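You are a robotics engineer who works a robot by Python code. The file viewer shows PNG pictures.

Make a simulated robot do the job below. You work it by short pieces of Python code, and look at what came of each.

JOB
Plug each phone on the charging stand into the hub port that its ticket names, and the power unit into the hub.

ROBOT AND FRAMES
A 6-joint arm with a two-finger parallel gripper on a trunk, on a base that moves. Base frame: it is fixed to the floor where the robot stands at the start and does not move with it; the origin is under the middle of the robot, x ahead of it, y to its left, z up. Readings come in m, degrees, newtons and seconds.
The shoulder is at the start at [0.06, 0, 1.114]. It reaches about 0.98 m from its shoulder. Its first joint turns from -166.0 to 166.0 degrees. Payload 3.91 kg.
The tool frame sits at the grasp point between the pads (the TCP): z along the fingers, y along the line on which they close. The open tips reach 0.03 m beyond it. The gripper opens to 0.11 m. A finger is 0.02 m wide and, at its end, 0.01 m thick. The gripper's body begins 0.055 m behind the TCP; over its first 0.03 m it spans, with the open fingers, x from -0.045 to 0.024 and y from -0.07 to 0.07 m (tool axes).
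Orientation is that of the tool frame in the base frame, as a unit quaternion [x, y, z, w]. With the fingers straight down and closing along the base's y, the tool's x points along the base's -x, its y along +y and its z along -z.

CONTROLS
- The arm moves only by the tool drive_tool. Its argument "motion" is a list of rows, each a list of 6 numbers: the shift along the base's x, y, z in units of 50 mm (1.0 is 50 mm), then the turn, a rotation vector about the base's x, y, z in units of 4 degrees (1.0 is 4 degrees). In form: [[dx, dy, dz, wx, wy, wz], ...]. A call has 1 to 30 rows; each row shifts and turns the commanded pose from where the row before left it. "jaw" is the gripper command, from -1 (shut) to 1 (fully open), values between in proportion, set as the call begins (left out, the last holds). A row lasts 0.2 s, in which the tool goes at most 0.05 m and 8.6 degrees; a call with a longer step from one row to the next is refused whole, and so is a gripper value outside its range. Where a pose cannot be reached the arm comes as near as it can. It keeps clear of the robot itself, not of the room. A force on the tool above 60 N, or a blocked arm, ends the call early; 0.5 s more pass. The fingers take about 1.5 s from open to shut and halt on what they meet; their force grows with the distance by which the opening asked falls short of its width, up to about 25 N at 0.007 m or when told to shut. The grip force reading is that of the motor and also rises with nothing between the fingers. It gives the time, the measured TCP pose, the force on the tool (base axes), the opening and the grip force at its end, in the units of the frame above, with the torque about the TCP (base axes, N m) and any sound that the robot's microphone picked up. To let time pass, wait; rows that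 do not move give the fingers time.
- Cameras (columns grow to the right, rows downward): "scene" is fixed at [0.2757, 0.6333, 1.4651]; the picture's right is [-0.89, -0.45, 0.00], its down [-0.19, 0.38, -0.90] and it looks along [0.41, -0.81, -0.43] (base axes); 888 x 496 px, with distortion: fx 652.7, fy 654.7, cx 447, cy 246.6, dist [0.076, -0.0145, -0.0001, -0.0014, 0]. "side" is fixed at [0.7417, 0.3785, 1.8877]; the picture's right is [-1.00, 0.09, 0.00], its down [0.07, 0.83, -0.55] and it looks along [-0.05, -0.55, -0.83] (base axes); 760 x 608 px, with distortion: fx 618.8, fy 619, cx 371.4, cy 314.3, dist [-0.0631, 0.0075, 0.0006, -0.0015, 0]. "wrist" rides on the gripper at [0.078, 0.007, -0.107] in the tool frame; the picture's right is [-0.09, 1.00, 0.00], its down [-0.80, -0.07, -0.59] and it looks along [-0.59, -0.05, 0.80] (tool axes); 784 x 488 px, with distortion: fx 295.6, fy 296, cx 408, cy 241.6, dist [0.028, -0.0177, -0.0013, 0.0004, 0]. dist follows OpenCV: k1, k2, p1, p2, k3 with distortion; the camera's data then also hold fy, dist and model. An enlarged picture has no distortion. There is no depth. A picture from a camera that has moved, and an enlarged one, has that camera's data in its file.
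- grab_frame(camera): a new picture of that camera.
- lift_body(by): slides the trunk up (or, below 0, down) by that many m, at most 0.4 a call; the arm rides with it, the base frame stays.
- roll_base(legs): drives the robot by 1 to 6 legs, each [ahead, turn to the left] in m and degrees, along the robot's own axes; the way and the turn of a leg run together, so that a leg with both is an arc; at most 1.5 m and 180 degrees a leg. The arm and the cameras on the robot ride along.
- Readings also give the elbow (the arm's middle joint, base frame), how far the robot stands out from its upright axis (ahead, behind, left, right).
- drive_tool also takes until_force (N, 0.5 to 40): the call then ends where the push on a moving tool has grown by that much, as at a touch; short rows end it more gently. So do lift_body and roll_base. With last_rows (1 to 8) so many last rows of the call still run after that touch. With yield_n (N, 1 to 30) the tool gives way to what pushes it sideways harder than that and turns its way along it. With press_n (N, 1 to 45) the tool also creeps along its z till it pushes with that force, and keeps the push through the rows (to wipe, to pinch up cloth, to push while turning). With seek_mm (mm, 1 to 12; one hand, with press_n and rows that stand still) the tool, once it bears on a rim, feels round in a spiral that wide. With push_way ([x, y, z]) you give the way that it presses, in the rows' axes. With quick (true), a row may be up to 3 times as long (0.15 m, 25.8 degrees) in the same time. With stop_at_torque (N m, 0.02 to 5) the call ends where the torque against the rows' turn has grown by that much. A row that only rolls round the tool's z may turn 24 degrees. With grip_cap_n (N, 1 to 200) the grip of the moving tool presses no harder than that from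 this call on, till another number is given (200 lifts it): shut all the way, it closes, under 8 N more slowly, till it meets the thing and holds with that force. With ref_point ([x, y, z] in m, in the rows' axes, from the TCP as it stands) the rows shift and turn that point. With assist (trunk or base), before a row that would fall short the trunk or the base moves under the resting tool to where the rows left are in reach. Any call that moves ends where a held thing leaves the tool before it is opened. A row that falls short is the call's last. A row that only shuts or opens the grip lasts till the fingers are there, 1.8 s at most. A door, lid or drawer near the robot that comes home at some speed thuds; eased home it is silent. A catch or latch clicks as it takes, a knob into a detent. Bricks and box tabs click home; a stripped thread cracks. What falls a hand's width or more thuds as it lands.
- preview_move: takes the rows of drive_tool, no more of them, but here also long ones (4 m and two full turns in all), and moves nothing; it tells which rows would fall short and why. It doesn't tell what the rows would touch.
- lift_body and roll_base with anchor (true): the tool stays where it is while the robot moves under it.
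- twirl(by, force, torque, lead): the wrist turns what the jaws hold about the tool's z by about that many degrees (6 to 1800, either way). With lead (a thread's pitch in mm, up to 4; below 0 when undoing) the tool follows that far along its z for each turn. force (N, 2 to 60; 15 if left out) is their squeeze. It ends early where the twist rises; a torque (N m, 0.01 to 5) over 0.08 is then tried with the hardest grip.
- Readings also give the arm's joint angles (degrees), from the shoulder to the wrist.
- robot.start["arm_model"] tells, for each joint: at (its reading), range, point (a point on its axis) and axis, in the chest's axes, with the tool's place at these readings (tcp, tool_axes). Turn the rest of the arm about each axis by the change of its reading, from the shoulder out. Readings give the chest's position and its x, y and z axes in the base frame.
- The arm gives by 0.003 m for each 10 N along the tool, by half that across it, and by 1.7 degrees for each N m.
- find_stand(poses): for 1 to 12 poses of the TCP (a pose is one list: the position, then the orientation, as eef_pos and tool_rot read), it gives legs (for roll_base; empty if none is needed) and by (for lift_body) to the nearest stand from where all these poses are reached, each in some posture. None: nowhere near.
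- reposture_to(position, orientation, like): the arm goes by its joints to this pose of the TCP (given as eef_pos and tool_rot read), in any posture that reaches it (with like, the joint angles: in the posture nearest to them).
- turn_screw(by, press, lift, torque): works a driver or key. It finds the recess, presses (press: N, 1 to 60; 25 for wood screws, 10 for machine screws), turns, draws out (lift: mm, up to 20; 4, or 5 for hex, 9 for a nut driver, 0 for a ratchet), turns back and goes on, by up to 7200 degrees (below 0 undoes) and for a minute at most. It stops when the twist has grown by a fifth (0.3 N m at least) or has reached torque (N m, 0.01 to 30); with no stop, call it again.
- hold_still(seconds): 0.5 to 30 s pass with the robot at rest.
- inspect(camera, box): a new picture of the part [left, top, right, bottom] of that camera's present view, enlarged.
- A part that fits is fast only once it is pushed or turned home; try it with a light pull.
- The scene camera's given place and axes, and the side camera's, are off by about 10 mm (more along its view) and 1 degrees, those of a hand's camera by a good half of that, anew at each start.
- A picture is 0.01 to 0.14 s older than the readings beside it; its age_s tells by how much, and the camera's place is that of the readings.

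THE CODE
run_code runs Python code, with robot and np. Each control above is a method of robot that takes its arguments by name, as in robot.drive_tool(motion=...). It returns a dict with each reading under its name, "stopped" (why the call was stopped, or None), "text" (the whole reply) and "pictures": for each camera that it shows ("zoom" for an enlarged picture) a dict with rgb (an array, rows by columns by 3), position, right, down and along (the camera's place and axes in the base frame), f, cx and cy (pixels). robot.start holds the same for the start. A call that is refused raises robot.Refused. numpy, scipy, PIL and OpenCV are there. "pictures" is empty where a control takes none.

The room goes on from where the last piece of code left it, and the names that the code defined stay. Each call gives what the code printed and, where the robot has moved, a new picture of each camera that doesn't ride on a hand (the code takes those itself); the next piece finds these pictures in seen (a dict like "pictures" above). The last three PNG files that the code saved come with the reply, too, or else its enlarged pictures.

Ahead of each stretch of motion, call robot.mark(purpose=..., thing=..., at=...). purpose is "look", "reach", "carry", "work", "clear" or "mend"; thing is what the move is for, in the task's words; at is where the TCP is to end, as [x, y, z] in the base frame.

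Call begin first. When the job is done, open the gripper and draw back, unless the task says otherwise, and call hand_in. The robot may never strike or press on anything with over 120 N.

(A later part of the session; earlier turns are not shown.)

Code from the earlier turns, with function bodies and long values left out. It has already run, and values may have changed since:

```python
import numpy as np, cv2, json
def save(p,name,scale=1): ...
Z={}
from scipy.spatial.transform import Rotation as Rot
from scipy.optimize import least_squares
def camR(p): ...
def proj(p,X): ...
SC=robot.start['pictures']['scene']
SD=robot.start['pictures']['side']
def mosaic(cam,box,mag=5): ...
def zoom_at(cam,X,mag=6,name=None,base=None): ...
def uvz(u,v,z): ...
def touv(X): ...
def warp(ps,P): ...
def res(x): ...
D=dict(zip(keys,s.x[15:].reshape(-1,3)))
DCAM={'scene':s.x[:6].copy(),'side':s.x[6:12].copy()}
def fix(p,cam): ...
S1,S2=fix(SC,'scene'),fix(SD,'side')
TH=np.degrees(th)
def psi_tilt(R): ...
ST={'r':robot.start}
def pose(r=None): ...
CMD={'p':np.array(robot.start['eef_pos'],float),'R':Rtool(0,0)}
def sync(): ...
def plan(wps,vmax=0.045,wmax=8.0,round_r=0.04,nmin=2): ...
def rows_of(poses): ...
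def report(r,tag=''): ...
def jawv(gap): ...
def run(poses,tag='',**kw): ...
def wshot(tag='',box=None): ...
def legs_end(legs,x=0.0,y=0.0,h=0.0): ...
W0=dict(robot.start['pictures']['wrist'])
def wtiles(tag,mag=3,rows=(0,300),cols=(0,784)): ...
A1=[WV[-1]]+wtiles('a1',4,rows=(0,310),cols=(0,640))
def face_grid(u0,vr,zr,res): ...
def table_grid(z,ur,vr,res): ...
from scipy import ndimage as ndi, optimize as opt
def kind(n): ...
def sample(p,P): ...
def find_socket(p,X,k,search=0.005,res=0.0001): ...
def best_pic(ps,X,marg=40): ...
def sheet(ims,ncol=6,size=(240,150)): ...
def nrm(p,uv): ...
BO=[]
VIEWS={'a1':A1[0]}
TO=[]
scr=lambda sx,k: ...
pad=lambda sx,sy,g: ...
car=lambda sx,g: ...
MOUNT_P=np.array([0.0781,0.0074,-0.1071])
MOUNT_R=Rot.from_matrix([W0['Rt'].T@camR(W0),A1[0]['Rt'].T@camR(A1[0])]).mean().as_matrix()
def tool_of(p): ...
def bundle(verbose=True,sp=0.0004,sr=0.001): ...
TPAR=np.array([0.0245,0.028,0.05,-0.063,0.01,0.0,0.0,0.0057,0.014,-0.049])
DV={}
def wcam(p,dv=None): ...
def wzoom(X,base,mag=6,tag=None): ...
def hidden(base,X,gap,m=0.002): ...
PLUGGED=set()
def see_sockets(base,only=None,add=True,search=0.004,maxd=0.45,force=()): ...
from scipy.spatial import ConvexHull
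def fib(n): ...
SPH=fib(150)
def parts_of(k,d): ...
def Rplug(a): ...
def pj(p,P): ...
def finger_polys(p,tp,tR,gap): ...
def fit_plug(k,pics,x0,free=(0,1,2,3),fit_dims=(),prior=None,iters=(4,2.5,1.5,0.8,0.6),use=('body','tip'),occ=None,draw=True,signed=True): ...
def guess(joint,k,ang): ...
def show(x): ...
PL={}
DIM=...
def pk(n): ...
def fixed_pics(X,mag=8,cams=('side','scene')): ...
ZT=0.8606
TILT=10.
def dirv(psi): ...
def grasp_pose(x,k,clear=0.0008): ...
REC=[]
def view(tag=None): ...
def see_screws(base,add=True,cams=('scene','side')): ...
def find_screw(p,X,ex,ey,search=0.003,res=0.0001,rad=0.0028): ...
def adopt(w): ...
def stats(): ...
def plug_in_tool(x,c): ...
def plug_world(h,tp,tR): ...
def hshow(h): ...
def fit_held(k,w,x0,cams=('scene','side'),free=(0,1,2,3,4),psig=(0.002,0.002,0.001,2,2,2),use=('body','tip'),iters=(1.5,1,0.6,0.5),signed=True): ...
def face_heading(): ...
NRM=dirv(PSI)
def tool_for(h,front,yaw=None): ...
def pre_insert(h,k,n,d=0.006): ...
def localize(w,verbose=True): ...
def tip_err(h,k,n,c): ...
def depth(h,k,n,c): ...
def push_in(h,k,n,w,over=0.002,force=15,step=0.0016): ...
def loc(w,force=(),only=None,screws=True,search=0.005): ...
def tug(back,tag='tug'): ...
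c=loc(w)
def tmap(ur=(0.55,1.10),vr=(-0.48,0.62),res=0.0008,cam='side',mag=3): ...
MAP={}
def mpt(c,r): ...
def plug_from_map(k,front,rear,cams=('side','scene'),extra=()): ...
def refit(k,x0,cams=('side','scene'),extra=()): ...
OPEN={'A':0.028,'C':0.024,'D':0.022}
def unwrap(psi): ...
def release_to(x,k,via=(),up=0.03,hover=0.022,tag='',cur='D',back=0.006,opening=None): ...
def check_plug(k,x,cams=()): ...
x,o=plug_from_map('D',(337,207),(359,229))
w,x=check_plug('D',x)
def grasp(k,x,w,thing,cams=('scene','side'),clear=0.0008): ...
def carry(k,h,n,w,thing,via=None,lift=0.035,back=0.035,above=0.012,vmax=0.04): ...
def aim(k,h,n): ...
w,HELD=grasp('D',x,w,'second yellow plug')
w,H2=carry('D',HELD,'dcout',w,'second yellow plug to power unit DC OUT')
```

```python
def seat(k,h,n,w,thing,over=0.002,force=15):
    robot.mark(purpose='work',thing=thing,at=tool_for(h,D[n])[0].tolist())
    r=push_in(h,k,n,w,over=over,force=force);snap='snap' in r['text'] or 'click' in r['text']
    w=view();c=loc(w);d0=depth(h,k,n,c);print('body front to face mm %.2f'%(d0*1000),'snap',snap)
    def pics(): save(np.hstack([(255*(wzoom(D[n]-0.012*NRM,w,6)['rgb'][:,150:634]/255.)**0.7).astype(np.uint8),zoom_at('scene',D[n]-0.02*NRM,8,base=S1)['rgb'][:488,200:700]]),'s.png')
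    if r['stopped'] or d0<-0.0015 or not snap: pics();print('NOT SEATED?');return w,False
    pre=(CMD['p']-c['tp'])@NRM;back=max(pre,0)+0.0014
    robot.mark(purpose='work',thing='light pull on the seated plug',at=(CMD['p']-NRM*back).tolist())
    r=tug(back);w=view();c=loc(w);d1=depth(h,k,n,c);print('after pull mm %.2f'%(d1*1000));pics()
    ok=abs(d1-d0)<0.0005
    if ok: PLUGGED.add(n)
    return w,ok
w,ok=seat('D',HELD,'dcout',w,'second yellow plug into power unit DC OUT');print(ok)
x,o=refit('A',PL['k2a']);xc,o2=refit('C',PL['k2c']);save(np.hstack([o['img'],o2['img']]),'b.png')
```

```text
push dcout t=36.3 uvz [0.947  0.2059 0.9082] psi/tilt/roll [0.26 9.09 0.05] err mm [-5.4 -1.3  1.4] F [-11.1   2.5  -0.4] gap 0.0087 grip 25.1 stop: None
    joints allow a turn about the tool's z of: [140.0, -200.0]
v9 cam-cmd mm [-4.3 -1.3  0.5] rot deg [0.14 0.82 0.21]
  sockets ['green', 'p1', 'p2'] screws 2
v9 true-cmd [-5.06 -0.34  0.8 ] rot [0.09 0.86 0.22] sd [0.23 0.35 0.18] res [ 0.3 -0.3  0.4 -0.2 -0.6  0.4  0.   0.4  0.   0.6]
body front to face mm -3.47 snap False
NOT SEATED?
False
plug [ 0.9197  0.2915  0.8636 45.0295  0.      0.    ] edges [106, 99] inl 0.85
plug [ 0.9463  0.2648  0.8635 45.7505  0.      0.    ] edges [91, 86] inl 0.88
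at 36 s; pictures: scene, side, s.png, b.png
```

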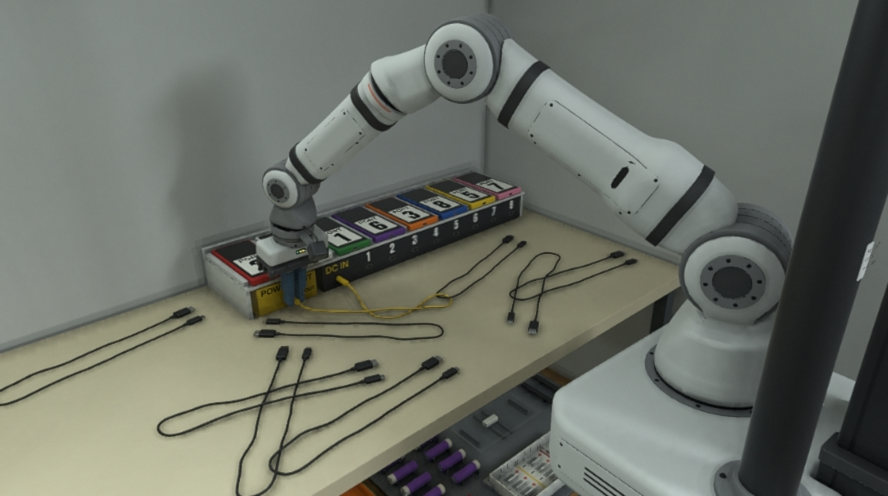

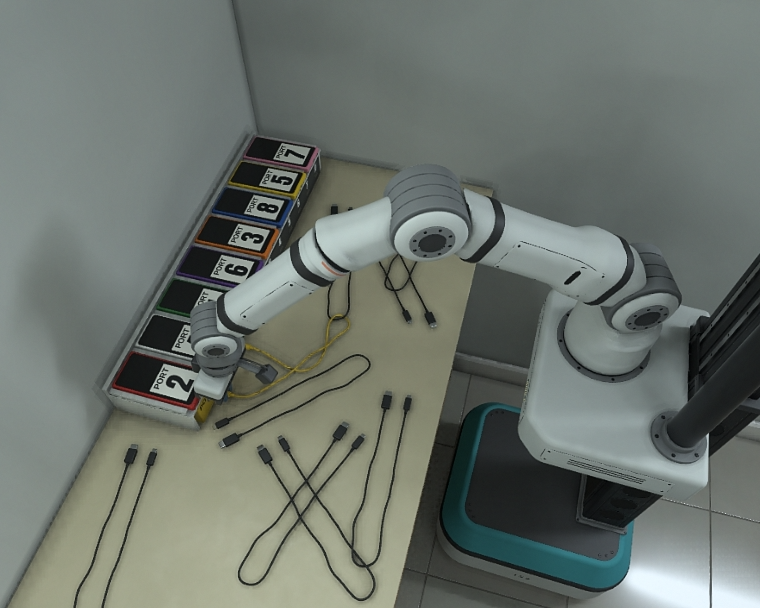

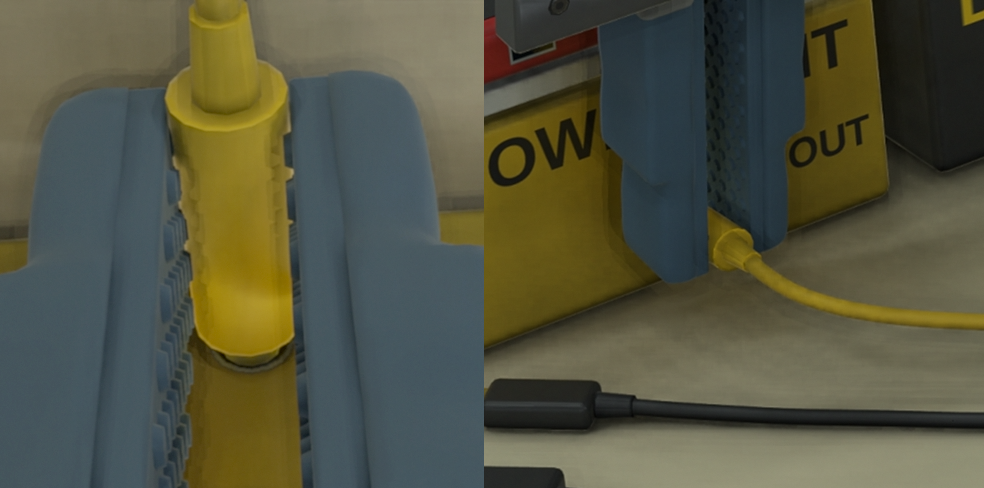

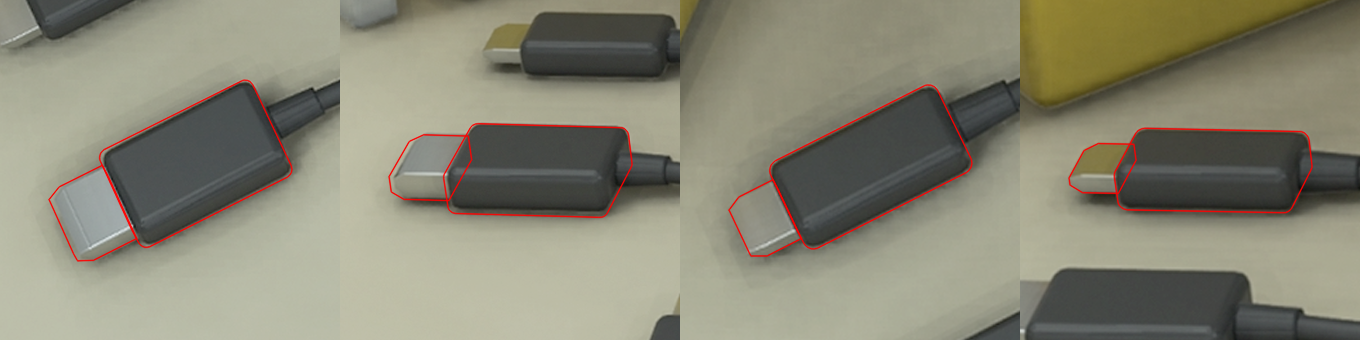

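```python
def press_more(k,h,n,d=0.003,force=12,side=np.zeros(3)):
    p=CMD['p'].copy();m=int(np.ceil(d/0.001))
    r=run([(p+NRM*d*(i+1)/m+side,CMD['R']) for i in range(m)],'press',until_force=force)
    w=view();c=loc(w);print('body front to face mm %.2f'%(depth(h,k,n,c)*1000))
    save(np.hstack([(255*(wzoom(D[n]-0.012*NRM,w,6)['rgb'][:,150:634]/255.)**0.7).astype(np.uint8),zoom_at('scene',D[n]-0.02*NRM,8,base=S1)['rgb'][:488,200:700]]),'s.png')
    return w,r
robot.mark(purpose='work',thing='second yellow plug into power unit DC OUT',at=tool_for(HELD,D['dcout'])[0].tolist())
w,r=press_more('D',HELD,'dcout',0.0025)
```

```text
press t=37.2 uvz [0.9497 0.2082 0.9072] psi/tilt/roll [ 0.14  9.34 -0.01] err mm [-5.1  1.1  0.4] F [-9.3  0.9  0.8] gap 0.0087 grip 24.7 stop: None
    joints allow a turn about the tool's z of: [140.0, -190.0] | heard: snap
v10 cam-cmd mm [-4.6 -1.7  1.1] rot deg [0.15 0.66 0.22]
  sockets ['green', 'p1', 'p2'] screws 2
v10 true-cmd [-4.03  0.01  0.71] rot [0.05 0.69 0.2 ] sd [0.22 0.36 0.18] res [ 0.8 -0.3 -0.4  0.4 -0.4 -0.1 -0.1  0.5 -0.1  0.7]
body front to face mm 0.14
at 37 s; pictures: scene, side, s.png
```

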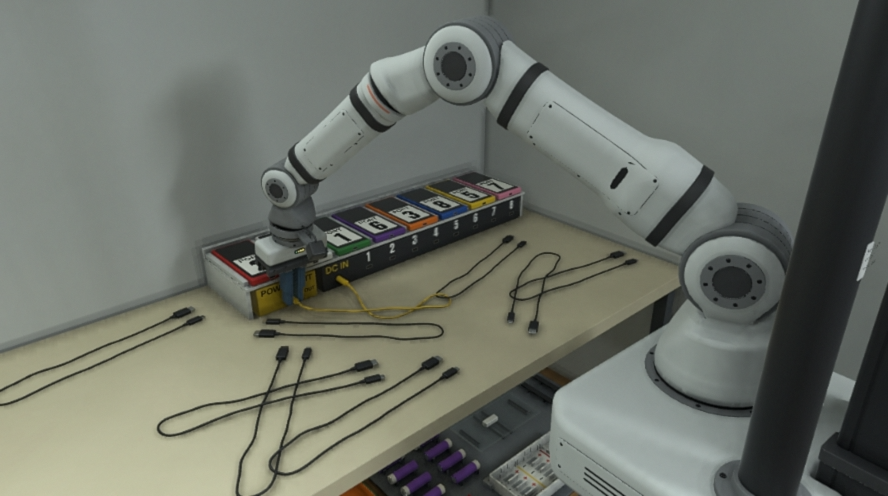

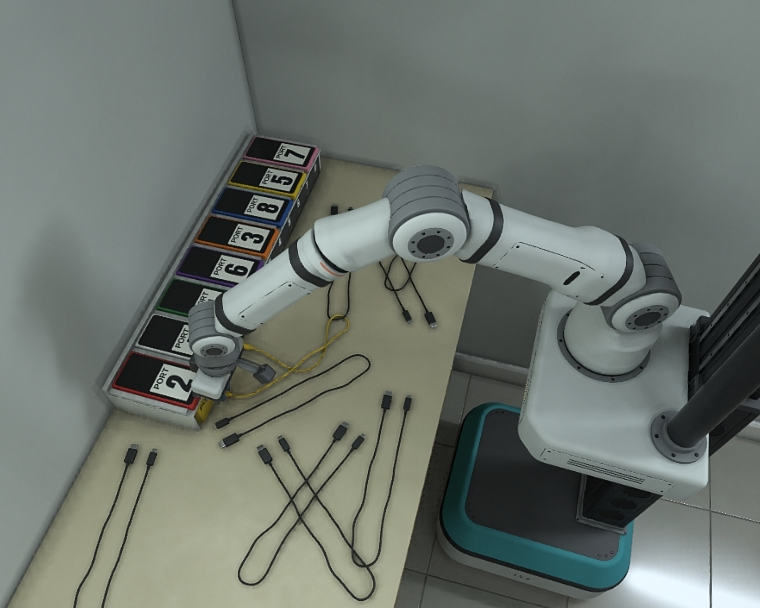

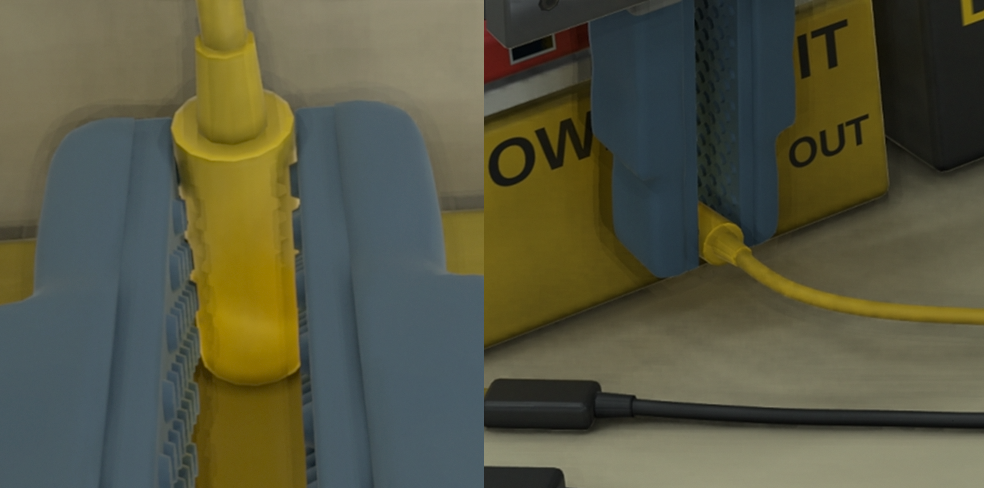

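```python
def check_pull(k,h,n,w):
    c=wcam(w);d0=depth(h,k,n,c);back=max((CMD['p']-c['tp'])@NRM,0)+0.0012
    robot.mark(purpose='work',thing='light pull on the seated plug',at=(CMD['p']-NRM*back).tolist())
    r=tug(back);w=view();c=loc(w);d1=depth(h,k,n,c);print('depth before/after pull mm %.2f %.2f'%(d0*1000,d1*1000))
    ok=d1>d0-0.0007
    if ok: PLUGGED.add(n)
    return w,ok
def seat(k,h,n,w,thing,over=0.0045,force=22):
    robot.mark(purpose='work',thing=thing,at=tool_for(h,D[n])[0].tolist())
    r=push_in(h,k,n,w,over=over,force=force);snap='snap' in r['text'] or 'click' in r['text']
    w=view();c=loc(w);d0=depth(h,k,n,c);print('body front to face mm %.2f'%(d0*1000),'snap',snap)
    ok=False
    if d0<-0.0015 or not snap: print('NOT SEATED?')
    else: w,ok=check_pull(k,h,n,w)
    save(np.hstack([(255*(wzoom(D[n]-0.012*NRM,w,6)['rgb'][:,150:634]/255.)**0.7).astype(np.uint8),zoom_at('scene',D[n]-0.02*NRM,8,base=S1)['rgb'][:488,200:700]]),'s.png')
    return w,ok
w,ok=check_pull('D',HELD,'dcout',w);assert ok
r=release_to(xc,'C',tag='small plug of the cable for the red phone',cur='D',up=0.025)
w,x=check_plug('C',xc)
```

```text
tug t=38.1 uvz [0.9493 0.2082 0.9069] psi/tilt/roll [ 0.13 10.02  0.12] err mm [-0.3  1.   0.1] F [ 4.8  2.9 -3.2] gap 0.0087 grip 25.2 stop: None
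    mean force: [4.7, 0.77, -3.04] | joints allow a turn about the tool's z of: [140.0, -200.0]
v11 cam-cmd mm [ 0.6 -0.8  0.5] rot deg [ 0.35 -0.03  0.14]
  sockets ['green', 'p1', 'p2'] screws 2
v11 true-cmd [ 0.96 -0.08  0.47] rot [ 0.19 -0.03  0.21] sd [0.22 0.35 0.17] res [ 0.6 -0.2 -0.3  0.1 -0.3  0.2 -0.4  0.4 -0.1  0.3]
depth before/after pull mm 0.14 0.24
open t=39.8 uvz [0.9511 0.2063 0.9062] psi/tilt/roll [0.25 9.89 0.2 ] err mm [ 1.5 -0.9 -0.6] F [ 1.   0.3 -0.1] gap 0.0216 grip 0.1 stop: None
    mean force: [0.52, 0.62, -0.44] | joints allow a turn about the tool's z of: [140.0, -200.0]
pre small plug of the cable for the red phone t=41.9 uvz [0.9322 0.2511 0.9136] psi/tilt/roll [45.73  9.94 -0.16] err mm [-1.  -0.2 -1.1] F [-0.4  0.6 -0.3] gap 0.0236 grip 0.0 stop: None
    joints allow a turn about the tool's z of: [190.0, -140.0]
v12 cam-cmd mm [ 0.2  0.1 -1.3] rot deg [-0.18 -0.14 -0.18]
  sockets ['white'] screws 0
v12 true-cmd [-0.35 -0.39 -0.89] rot [-0.17 -0.11 -0.1 ] sd [0.49 0.43 0.44] res [-0.  0.]
was [ 0.9463  0.2648  0.8635 45.7505  0.      0.    ] 
now [ 0.9466  0.2649  0.8635 45.6447  0.      0.    ] edges [88] inl 0.50
at 42 s; pictures: scene, side, a.png
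```

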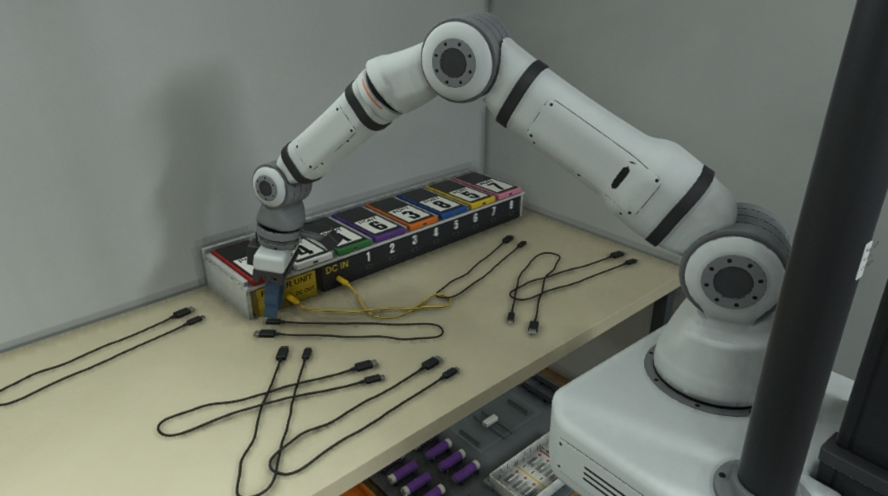

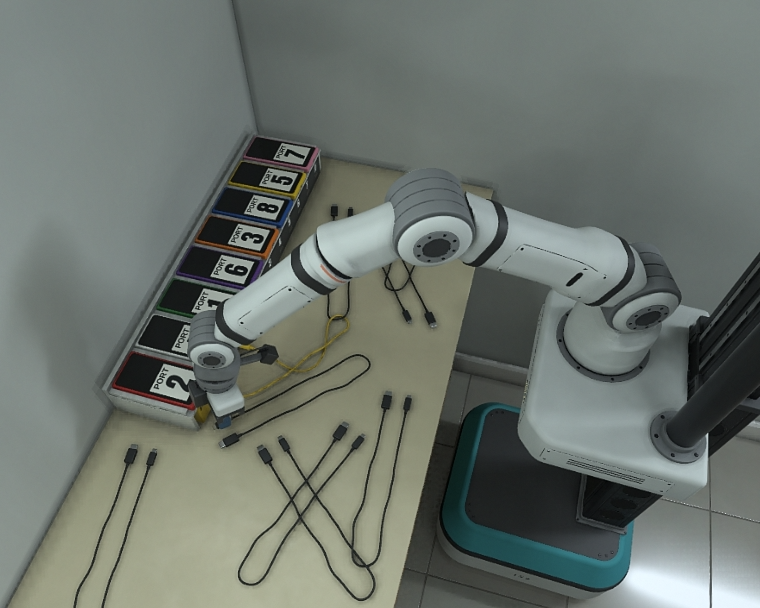

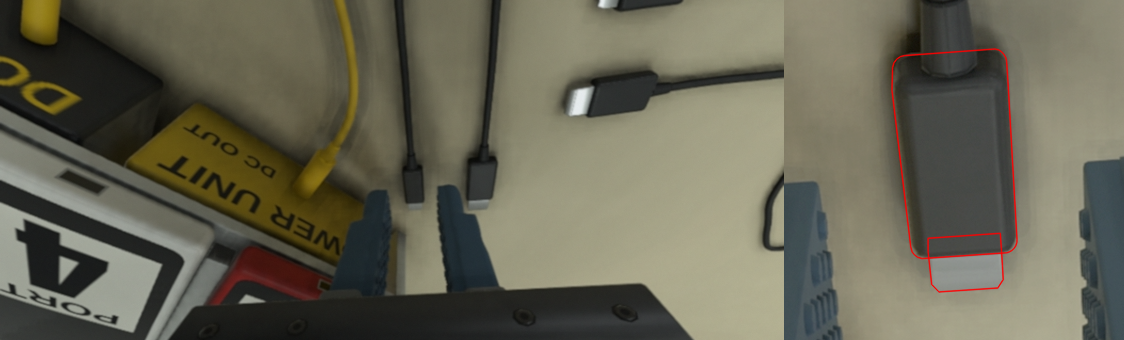

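```python
xa,o=refit('A',PL['k2a'],cams=('scene',))
ims=[]
for k,xx in(('C',x),('A',xa)):
    pw=wcam(wzoom(xx[:3]-0.008*dirv(xx[3]),w,6));ps=fixed_pics(xx[:3]-0.01*dirv(xx[3]),8,('scene',))
    x1,d1,o=fit_plug(k,[pw],xx,free=(0,1,3),use=('body',))
    x1,d1,o=fit_plug(k,[pw],x1,free=(0,1,3),fit_dims=(0,1,3,4,5,7,8),iters=(1,0.6,0.4,0.4));print(k,show(x1),np.round(d1*1000,2),o['info']);ims.append(cv2.resize(o['img'],(510,510)))
    x1,d1,o=fit_plug(k,ps,xx,free=(0,1,3),fit_dims=(0,2),use=('body',),iters=(1,0.6,0.4,0.4));print(k,show(x1),np.round(d1*1000,2),o['info']);ims.append(cv2.resize(o['img'],(510,510)))
save(np.vstack([np.hstack(ims[:2]),np.hstack(ims[2:])]),'a.png')
```

```text
plug [ 0.9192  0.2919  0.8639 45.2732  0.      0.    ] edges [98] inl 0.94
C [ 0.9467  0.2651  0.8635 45.3555  0.      0.    ] [23.71 11.72  6.5   1.77  6.53  8.25  2.5   1.82  0.63] edges [104] inl 0.98
C [ 0.9463  0.2646  0.8635 45.8068  0.      0.    ] [23.19 12.    6.12  1.4   6.6   8.3   2.5   1.8   0.7 ] edges [84] inl 1.00
A [ 0.9192  0.2913  0.8639 46.0495  0.      0.    ] [25.16 16.44  8.    2.15  9.21 12.02  4.5   2.13  0.71] edges [135] inl 0.84
A [ 0.9186  0.2915  0.8639 45.9003  0.      0.    ] [25.2  16.    8.22  1.4   9.5  12.    4.5   2.2   0.8 ] edges [98] inl 0.94
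at 42 s; pictures: a.png
```

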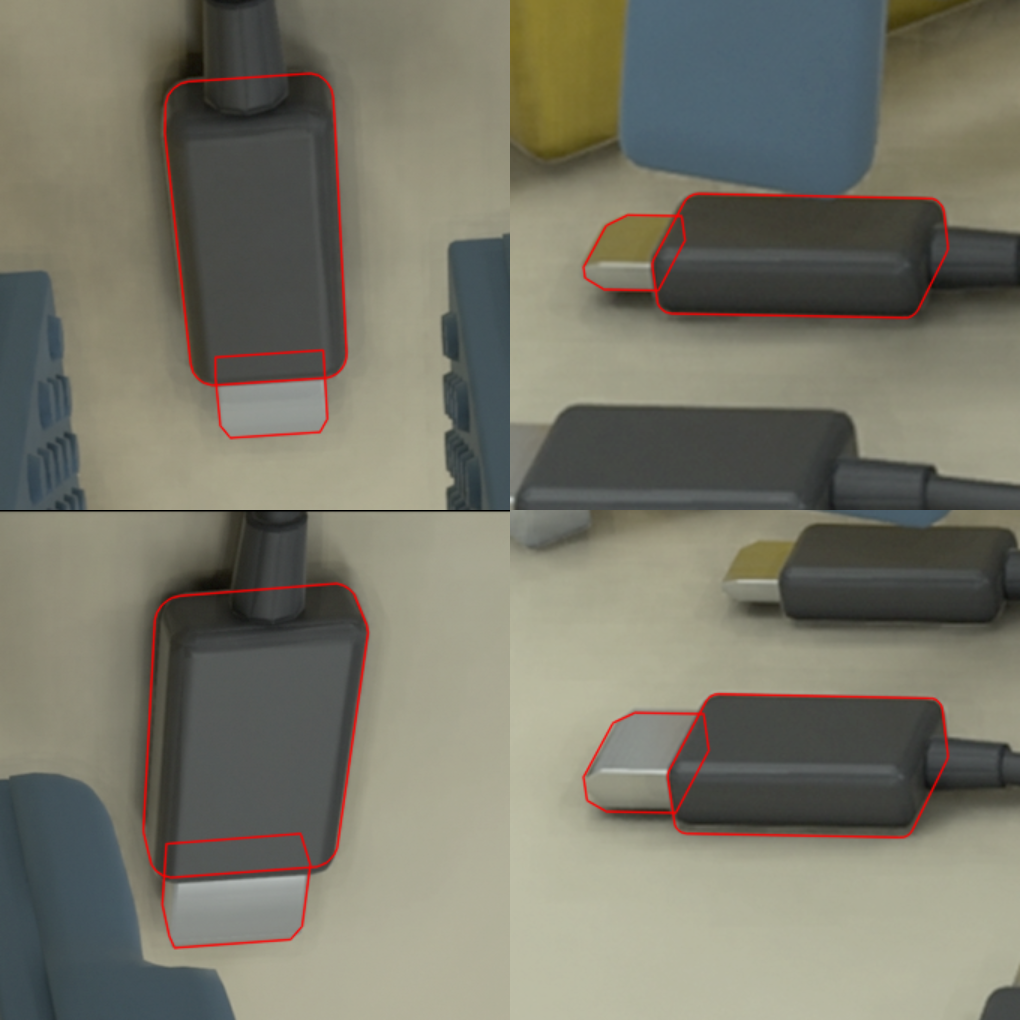

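```python
DIM['C']=np.array([23.4,11.75,6.3,1.5,6.55,8.25,2.5,1.8,0.65])*1e-3
DIM['A']=np.array([25.4,15.8,7.7,1.5,9.3,12.0,4.5,2.15,0.7])*1e-3
ZT=D['p1'][2]-0.02;ZC={'A':0.0039,'C':0.00325,'D':0.005};print(ZT)
def see_screws(base,add=True,cams=('scene','side')):
    c=wcam(base);tp,tR=c['tp'],c['tR'];dbg=[];gap=ST['r']['finger_gap']
    for cam in cams:
        B=fix({'scene':SC,'side':SD}[cam],cam);d=B['position']-tp;d/=np.linalg.norm(d);cs=d@tR[:,0];cy=d@tR[:,1]
        cand=[]
        if abs(cs)>0.25: cand+=[(scr(np.sign(cs),k),tR[:,1]) for k in(-2,-1,1,2)]
        if abs(cy)>0.5 and gap>0.02 and abs(d@tR[:,2])<0.3: cand+=[((lambda sx,sy:(lambda t:np.array([sx*t[7],sy*(gap/2+t[8]),t[9]])))(sx,np.sign(cy)),tR[:,0]) for sx in(-1,1)]
        if not cand: continue
        p=fix(zoom_at(cam,tp+tR@[0,0,-0.05],6,base=B),cam)
        for f_,ex in cand:
            X=tp+tR@f_(TPAR);o=find_screw(p,X,ex,tR[:,2])
            if o is None: continue
            dbg.append(o['dbg']);print('  ',cam,np.round((o['X']-X)@tR*1000,1),'%.2f'%o['score'])
            if add and o['score']>0.42: VIEWS[base['tag']]=base;TO.append((cam,base['tag'],f_,nrm(p,o['uv']),1.2/3800))
    return dbg
def grasp(k,x,w,thing,cams=('scene','side'),clear=0.0008):
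    adopt(w);g=grasp_pose(x,k,clear);robot.mark(purpose='reach',thing=thing,at=g.tolist())
    r=run(plan([(g,unwrap(x[3]),TILT)],vmax=0.008),'down',until_force=5)
    if r['stopped']: raise RuntimeError('touched on the way down')
    r=run([(CMD['p'],CMD['R'])],'close',jaw=-1)
    return in_hand(k,x,cams)
def in_hand(k,x,cams=('scene','side')):
    w=view();c=loc(w)
    x0=x.copy();x0[3]=psi_tilt(c['tR'])[0];x0[:3]-=c['tR'][:,1]*((x[:3]-c['tp'])@c['tR'][:,1]);x0[2]=ZT+ZC[k]
    print('finger clearance mm %.2f'%((c['tp']+c['tR']@[0.01,0,0.03])[2]*1000-ZT*1000),'expected in hand',hshow(plug_in_tool(x0,c)))
    xh,h,o=fit_held(k,w,x0,cams=cams,free=(0,1,2,3),psig=(0.001,0.001,0.0003,0.3,1,1),iters=(1.2,0.8,0.5,0.4));save(cv2.resize(o['img'],None,fx=1.2,fy=1.2),'g.png')
    return w,h
x[2]=ZT+ZC['C']
w,HELD=grasp('C',x,w,'small plug of the cable for the red phone')
```

```text
0.8600348385495573
down t=43.4 uvz [0.9337 0.2502 0.8921] psi/tilt/roll [45.61  9.92 -0.26] err mm [ 0.3 -1.3 -0. ] F [ 0.7 -0.9 -1.1] gap 0.0236 grip 0.1 stop: None
    joints allow a turn about the tool's z of: [200.0, -140.0]
close t=44.2 uvz [0.9329 0.2498 0.8918] psi/tilt/roll [45.61  9.92 -0.26] err mm [-0.5 -1.6 -0.3] F [-0.1  0.2  0.4] gap 0.0112 grip 24.8 stop: None
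    mean force: [0.06, -0.18, -0.3] | joints allow a turn about the tool's z of: [200.0, -140.0]
v13 cam-cmd mm [ 0.1 -2.3  0.1] rot deg [-0.22 -0.1  -0.1 ]
  sockets [] screws 0
v13 true-cmd [-0.23 -1.91 -0.11] rot [-0.23 -0.11 -0.07] sd [0.74 0.77 0.75] res []
finger clearance mm 0.70 expected in hand [ 20.48   0.   -28.69   0.     0.09   0.24]
plug [ 0.9473  0.264   0.8634 45.5725  0.      0.    ] in hand [ 20.32   0.17 -28.53  -0.01   0.09   0.24] edges [23, 31, 50] inl 0.78
at 44 s; pictures: scene, side, g.png
```

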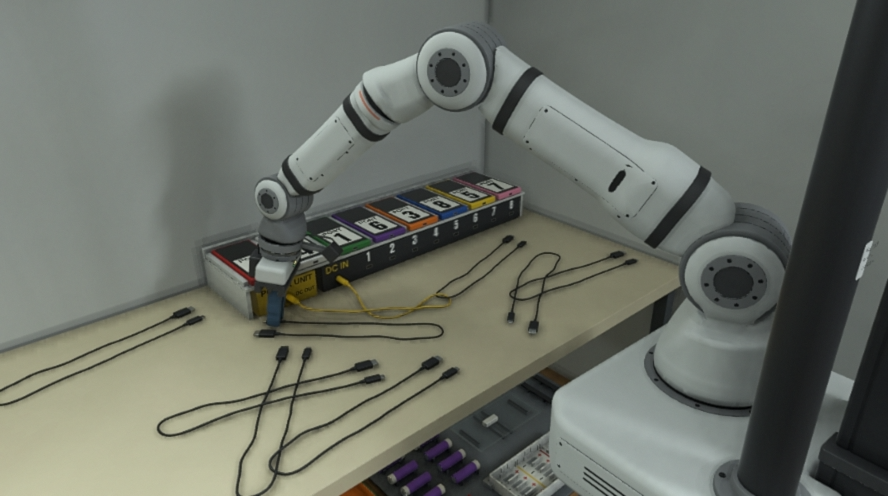

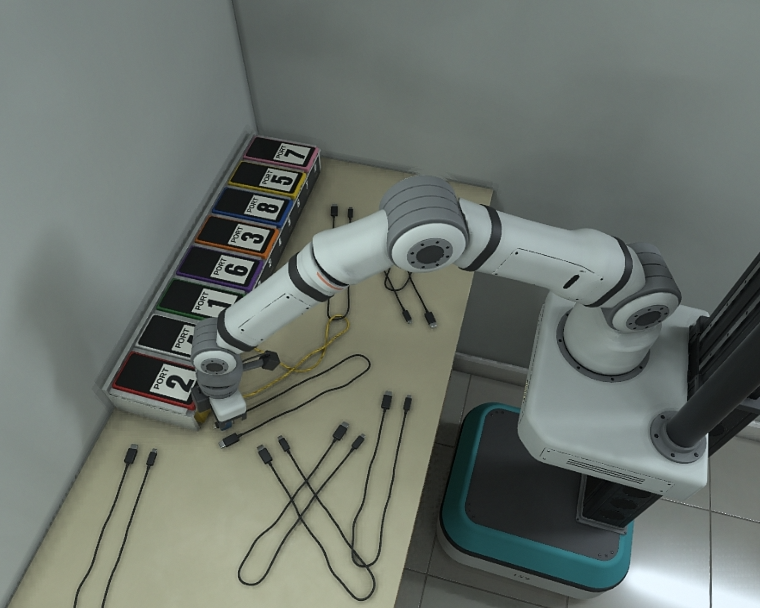

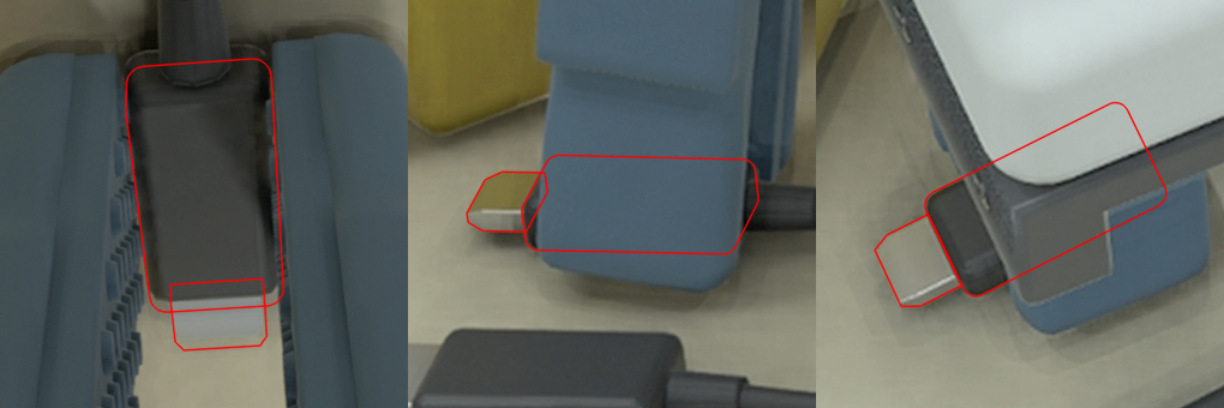

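```python
FING=np.array([10.0,10.5,30.0,2.6,9.5,1.0])*1e-3 # half width, outer face, end, radius, pad half width, pad face
def finger_pts(s,gap,F):
    hw,yo,ze,r,pw,pf=F;g=gap/2
    sp=SPH[SPH[:,1]>-0.05];sp=np.vstack([sp,[[1,0,0],[-1,0,0],[0,1,0],[0,0,1],[.707,0,.707],[-.707,0,.707],[0,.707,.707],[.707,.707,0],[-.707,.707,0]]])
    pts=[]
    for z in(0.006+r,ze-r):
        for sx in(-1,1):
            q=sp[sp[:,0]*sx>=0];pts.append(np.array([sx*(hw-r),g+yo-r,z])+q*r)
    pts.append(np.array([[sx*pw,g+pf,z] for sx in(-1,1) for z in(0.006,ze)]))
    return np.vstack(pts)*[1,s,1]
def finger_edges(p,tp,tR,gap,rng=2.0,F=None):
    F=FING if F is None else F;im=ndi.gaussian_filter(p['rgb'].astype(np.float32),(1,1,0));bl=(im[...,2]-im[...,0])/(im.sum(-1)+30)*3;E=[]
    ppm=p['f']/((tp-p['position'])@np.array(p['along']))*1e-3
    P3={s:finger_pts(s,gap,F) for s in(-1,1)};uv={s:pj(p,tp+P3[s]@tR.T) for s in P3};hs={s:ConvexHull(uv[s]).vertices for s in P3}
    for s in P3:
        h=hs[s];P=uv[s][h];Q=np.roll(P,-1,0);ln=np.linalg.norm(Q-P,axis=1);cs=np.r_[0,np.cumsum(ln)];other=uv[-s][hs[-s]].astype(np.float32)
        for s_ in np.arange(0,cs[-1],max(2.5,0.8*ppm)):
            i=min(np.searchsorted(cs,s_,'right')-1,len(h)-1);t=(s_-cs[i])/ln[i];c=P[i]+(Q[i]-P[i])*t;i2=h[(i+1)%len(h)]
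            if P3[s][h[i],2]*(1-t)+P3[s][i2,2]*t<0.017: continue
            if cv2.pointPolygonTest(other,(float(c[0]),float(c[1])),True)>-1.0*ppm: continue
            n=np.array([Q[i,1]-P[i,1],P[i,0]-Q[i,0]])/ln[i];ss=np.arange(-rng*ppm-3,rng*ppm+3.01,0.5);pts=c+ss[:,None]*n
            if pts.min()<1 or pts[:,0].max()>im.shape[1]-2 or pts[:,1].max()>im.shape[0]-2: continue
            b=ndi.map_coordinates(bl,[pts[:,1],pts[:,0]],order=1)
            if b[:3].mean()<0.25 or b[-3:].mean()>0.02: continue
            pr=ndi.map_coordinates(im[...,2]-im[...,0],[pts[:,1],pts[:,0]],order=1);f_=-np.gradient(pr);j=np.argmax(f_[2:-2])+2
            E.append((s,h[i],i2,t,*n,*(c+ss[j]*n),ppm))
    return np.array(E).reshape(-1,9)
def finger_res(E,p,tp,tR,gap,F):
    r=np.zeros(len(E))
    for s in(-1,1):
        m=E[:,0]==s
        if m.any():
            u=pj(p,tp+finger_pts(s,gap,F)@tR.T);c=u[E[m,1].astype(int)]*(1-E[m,3:4])+u[E[m,2].astype(int)]*E[m,3:4];r[m]=((c-E[m,6:8])*E[m,4:6]).sum(1)/E[m,8]
    return r
def finger_img(p,tp,tR,gap):
    uv=[pj(p,tp+finger_pts(s,gap,FING)@tR.T) for s in(-1,1)];al=np.vstack(uv);c=(al.min(0)+al.max(0))/2;S=170/((al.max(0)-al.min(0)).max()*0.65)
    im=cv2.warpAffine(p['rgb'],np.array([[S,0,170-S*c[0]],[0,S,170-S*c[1]]]),(340,340),flags=cv2.INTER_CUBIC)
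    for u in uv: cv2.polylines(im,[np.round(((u[ConvexHull(u).vertices]-c)*S+170)*16).astype(np.int32)],True,(255,0,0),1,cv2.LINE_AA,4)
    return im
cal=[(fix(Z['ga1c'],'scene'),wcam(A1[0]),0.0282),(fix(Z['ga1s'],'side'),wcam(A1[0]),0.0282),(fix(Z['g1'],'scene'),wcam(W0),0.11),(fix(Z['g2'],'side'),wcam(W0),0.11)]
for it in range(3):
    Es=[finger_edges(p,c['tp'],c['tR'],g_,1.5) for p,c,g_ in cal];F0=FING.copy()
    s=least_squares(lambda q:np.r_[np.concatenate([finger_res(E,p,c['tp'],c['tR'],g_,F0+q*1e-3) for E,(p,c,g_) in zip(Es,cal)])/0.2,q],np.zeros(6),loss='soft_l1');FING=F0+s.x*1e-3
    print(FING*1000,[len(E) for E in Es],s.fun.std()*0.2)
save(np.hstack([finger_img(p,c['tp'],c['tR'],g_) for p,c,g_ in cal]),'a.png')
```

```text
[10.4886 11.2608 29.9696  2.759   9.6524  0.8378] [52, 96, 59, 0] 0.19358036668806702
[10.5127 11.2633 29.944   2.5946  9.6403  0.8232] [42, 98, 59, 0] 0.17195909238591942
[10.5006 11.2663 29.9326  2.5627  9.6244  0.8132] [43, 99, 59, 0] 0.18119194342716194
at 44 s; pictures: a.png
```

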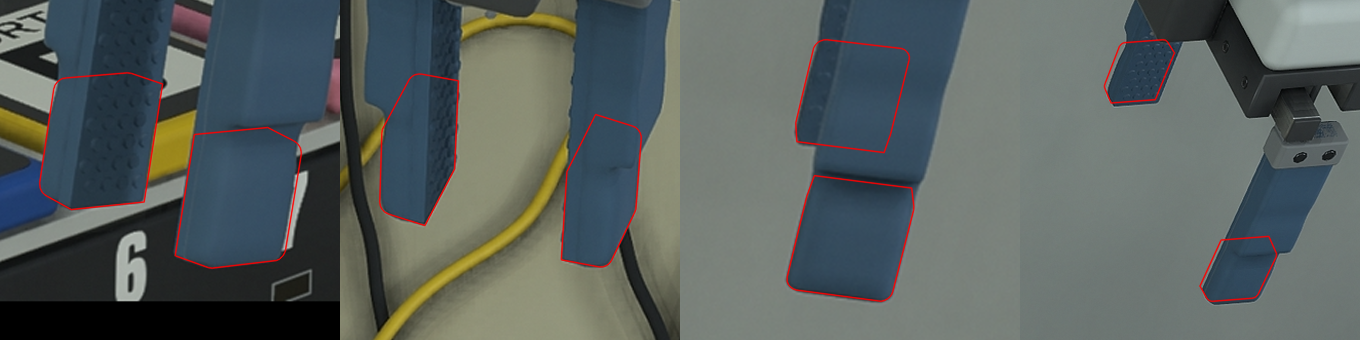

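```python
FE={}
def localize(w,verbose=True):
    v=w['tag'];tp0,tR0=tool_of(w);q=[r_ for r_ in REC if r_['tag']==v][-1];d=DCAM['wrist'];Rm=Rot.from_rotvec(d[3:]).as_matrix()@MOUNT_R;pm=MOUNT_P+d[:3]
    B={'scene':fix(SC,'scene'),'side':fix(SD,'side')};BR={k:camR(B[k]) for k in B};bo=[o for o in BO if o[1]==v];to=[o for o in TO if o[1]==v];fe=FE.get(v,[])
    def f(x):
        tp=tp0+x[:3];tR=Rot.from_rotvec(x[3:]).as_matrix()@tR0;r=[x[:3]/0.0011,x[3:]/0.002,(tp-q['eef'])/0.001,Rot.from_matrix(tR@q['eefR'].T).as_rotvec()/0.002]
        for c,_,n,xy,s in bo: k=(D[n]-tp-tR@pm)@(tR@Rm);r.append((k[:2]/k[2]-xy)/s)
        for c,_,fn,xy,s in to: k=(tp+tR@fn(TPAR)-B[c]['position'])@BR[c];r.append((k[:2]/k[2]-xy)/s)
        for E,p,g_ in fe:
            e=finger_res(E,p,tp,tR,g_,FING)/0.2;r.append(np.sign(e)*np.sqrt(np.log1p(e*e))/np.sqrt(max(len(E)/6,1)))
        return np.concatenate(r)
    s=least_squares(f,DV.get(v,np.zeros(6)),x_scale=0.001,loss='soft_l1',f_scale=2.0);DV[v]=s.x;c=wcam(w);nn=12+2*len(bo)+2*len(to)
    if verbose: print(v,'true-cmd',np.round(touv(c['tp']-q['cmd'])*1000,2),'rot',np.round(touv(np.degrees(Rot.from_matrix(c['tR']@q['cmdR'].T).as_rotvec())),2),'sd',np.round(np.sqrt(np.diag(np.linalg.inv(s.jac.T@s.jac)))[:3]*1000,2),'maxres',np.round(np.abs(s.fun[12:nn]).max(initial=0),1),'finger',[(len(E),round(float(np.median(abs(finger_res(E,p,c['tp'],c['tR'],g_,FING)))),2)) for E,p,g_ in fe])
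    return c
def loc(w,force=(),only=None,search=0.005,fingers=None):
    import io,contextlib
    gap=ST['r']['finger_gap']
    with contextlib.redirect_stdout(io.StringIO()):
        o,dbg=see_sockets(w,search=search,force=force,only=only)
        c=localize(w);good=[n for n in o if o[n]['score']>0.42]
        if fingers or (fingers is None and len(good)<4):
            ps=fixed_pics(c['tp']+c['tR']@[0,0,0.02],8)
            for rng in(3,1.5,0.8):
                FE[w['tag']]=[(E,p,gap) for p in ps for E in [finger_edges(p,c['tp'],c['tR'],gap,rng)] if len(E)>=8];c=localize(w)
        see_screws(w)
    print('  sockets',good,'screws',sum(t[1]==w['tag'] for t in TO));return localize(w)
w,HELD=in_hand('C',x)
c=wcam(w);save(np.hstack([finger_img(p,c['tp'],c['tR'],g_) for E,p,g_ in FE[w['tag']]]),'a.png')
```

```text
v14 cam-cmd mm [ 0.1 -2.3  0.1] rot deg [-0.22 -0.1  -0.1 ]
  sockets [] screws 0
v14 true-cmd [ 0.11 -1.4   0.53] rot [-0.23 -0.11 -0.06] sd [0.21 0.19 0.26] maxres 0.0 finger [(36, 0.09), (65, 0.17)]
finger clearance mm 1.33 expected in hand [ 19.88   0.   -29.33   0.     0.08   0.24]
plug [ 0.9473  0.264   0.8634 45.551   0.      0.    ] in hand [ 19.7    0.01 -29.25  -0.03   0.08   0.24] edges [35, 29, 49] inl 0.96
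at 44 s; pictures: g.png, a.png
```

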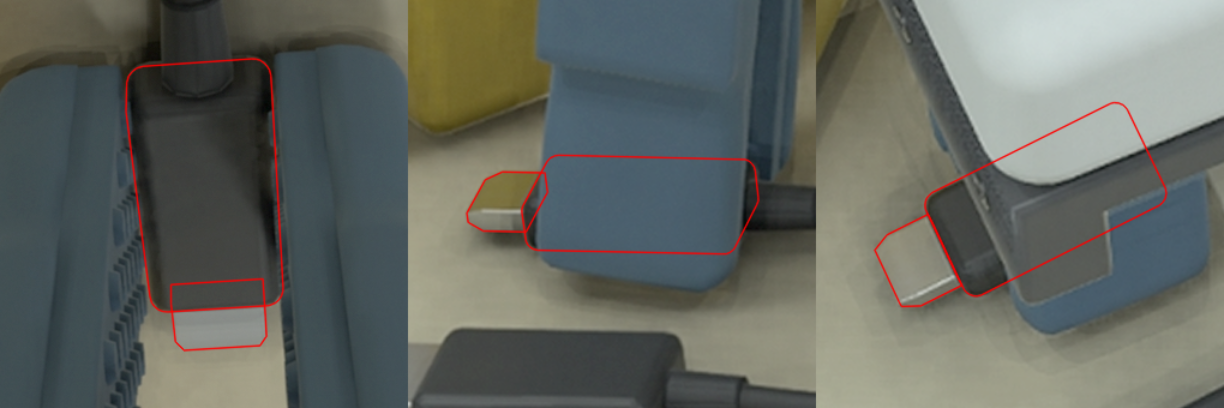

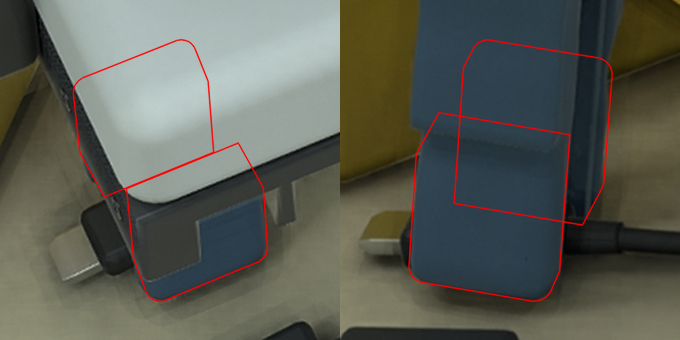

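```python
def aim(k,h,n):
    w=view();c=loc(w,force=(n,));x0=tip_err(h,k,n,c)
    xh,h2,o=fit_held(k,w,x0,cams=('scene',),psig=(0.001,0.001,0.0005,1,1,1),signed=False,iters=(0.8,0.5,0.4));tip_err(h2,k,n,c)
    z=wcam(wzoom(D[n]-0.008*NRM,w,8));im=(255*(z['rgb']/255.)**0.7).astype(np.uint8).copy()
    x=plug_world(h,c['tp'],c['tR'])
    for q in parts_of(k,DIM[k])[:2]:
        u=pj(z,x[:3]+q@Rplug(x[3:]).T)
        for pt in (u if len(u)<=12 else u[ConvexHull(u).vertices]): cv2.circle(im,(int(round(pt[0])),int(round(pt[1]))),1,(255,0,0),-1)
    u=pj(z,D[n][None])[0];cv2.drawMarker(im,(int(round(u[0])),int(round(u[1]))),(0,255,0),0,10,1)
    save(np.hstack([im[:,200:584],cv2.resize(o['img'],(976,488))]),'a.png');return w,h2
w,H2=carry('C',HELD,'red',w,'small plug to the red phone (port 2)',lift=0.04,back=0.016,above=0.002,vmax=0.03)
```

```text
to red t=46.4 uvz [0.9362 0.2342 0.9576] psi/tilt/roll [-0.35  9.74 -0.24] err mm [-1.2  0.9 -0.7] F [-0.2  0.5 -0.4] gap 0.0112 grip 25.1 stop: None
    joints allow a turn about the tool's z of: [140.0, -200.0]
v15 cam-cmd mm [0.2 0.2 1.4] rot deg [-0.01  0.23 -0.2 ]
  sockets ['red', 'white', 'green', 'p1', 'p2'] screws 2
v15 true-cmd [-0.49  1.21  0.92] rot [-0.08  0.26 -0.14] sd [0.12 0.09 0.13] maxres 0.7 finger []
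tip-socket mm (ahead,left,up) [-6.62  1.11  0.81] yaw,pitch,roll [-0.14 -0.25 -0.08]
plug [ 0.9564  0.2342  0.9305 -0.2672  2.3185 -0.0813] in hand [ 19.65   0.05 -28.57   0.     2.66   0.24] edges [38, 4] inl 0.74
tip-socket mm (ahead,left,up) [-6.67  1.15  1.78] yaw,pitch,roll [-0.09  2.32 -0.08]
at 46 s; pictures: scene, side, a.png
```

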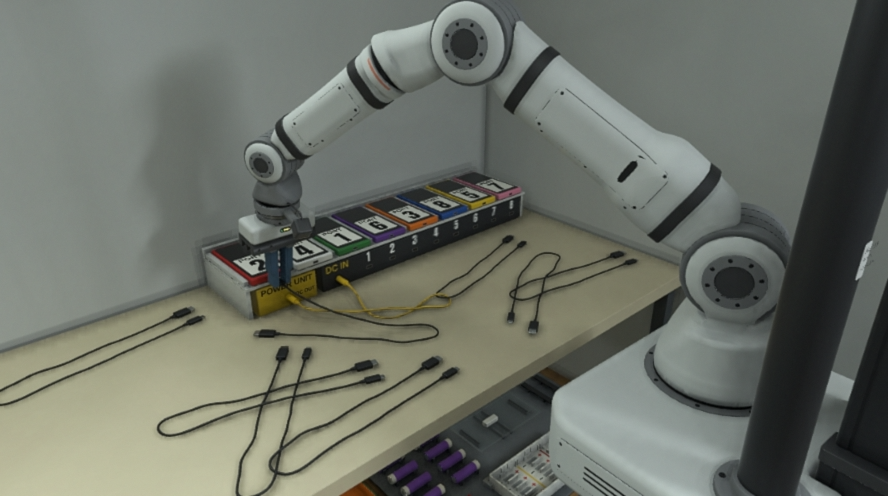

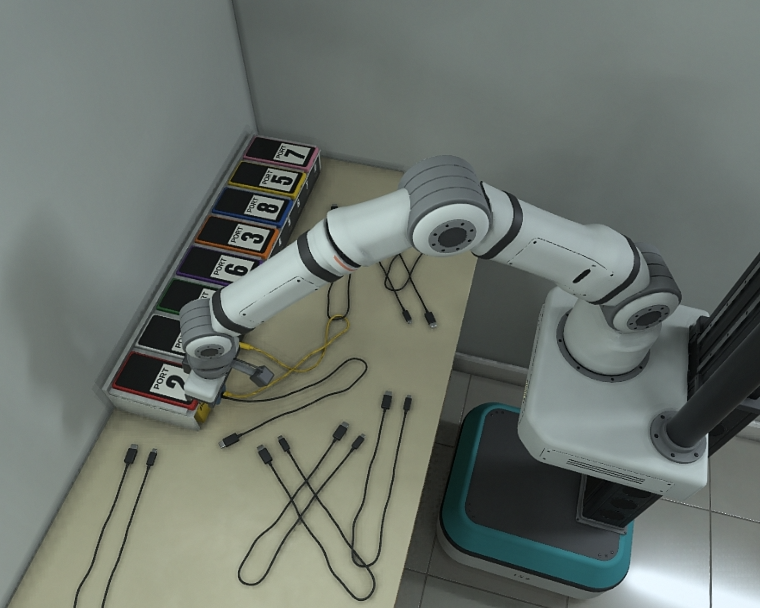

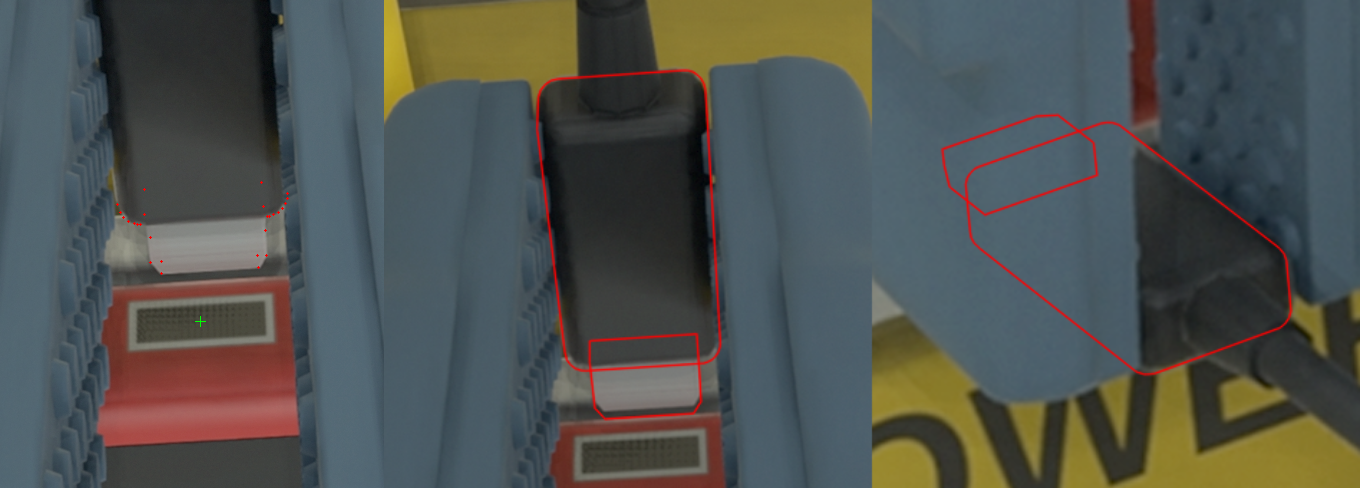

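```python
def check_pull(k,h,n,w):
    c=wcam(w);d0=depth(h,k,n,c);back=max((CMD['p']-c['tp'])@NRM,0)+0.0008
    robot.mark(purpose='work',thing='light pull on the seated plug',at=(CMD['p']-NRM*back).tolist())
    r=tug(back);w=view();c=loc(w);d1=depth(h,k,n,c);print('depth before/after pull mm %.2f %.2f'%(d0*1000,d1*1000))
    ok=d1>d0-0.0007
    if ok: PLUGGED.add(n)
    return w,ok
w,ok=seat('C',HELD,'red',w,'small plug into the red phone');print(ok)
```

```text
push red t=48.6 uvz [0.9505 0.2345 0.957 ] psi/tilt/roll [-0.02  9.54 -0.42] err mm [-4.   1.3 -1.3] F [-11.7   0.2   1. ] gap 0.0112 grip 24.2 stop: None
    joints allow a turn about the tool's z of: [140.0, -200.0] | heard: snap
v16 cam-cmd mm [-4.9 -1.4  1.2] rot deg [0.01 0.4  0.07]
  sockets ['white', 'green', 'p1', 'p2'] screws 3
v16 true-cmd [-3.55  0.02  0.2 ] rot [-0.14  0.42  0.05] sd [0.18 0.23 0.21] maxres 0.9 finger []
body front to face mm 0.74 snap True
tug t=49.5 uvz [0.9502 0.2344 0.9568] psi/tilt/roll [ 0.   10.06 -0.09] err mm [ 0.   1.2 -1.5] F [-0.5  0.4  0.3] gap 0.0112 grip 24.9 stop: None
    mean force: [-1.41, 0.38, 0.43] | joints allow a turn about the tool's z of: [140.0, -200.0]
v17 cam-cmd mm [ 0.  -1.6 -0.7] rot deg [-0.08 -0.22  0.13]
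  sockets ['white', 'green', 'p1', 'p2'] screws 2
v17 true-cmd [ 0.57 -0.14 -0.08] rot [-0.02 -0.16  0.06] sd [0.18 0.23 0.21] maxres 0.7 finger []
depth before/after pull mm 0.74 0.81
True
at 50 s; pictures: scene, side, s.png
```

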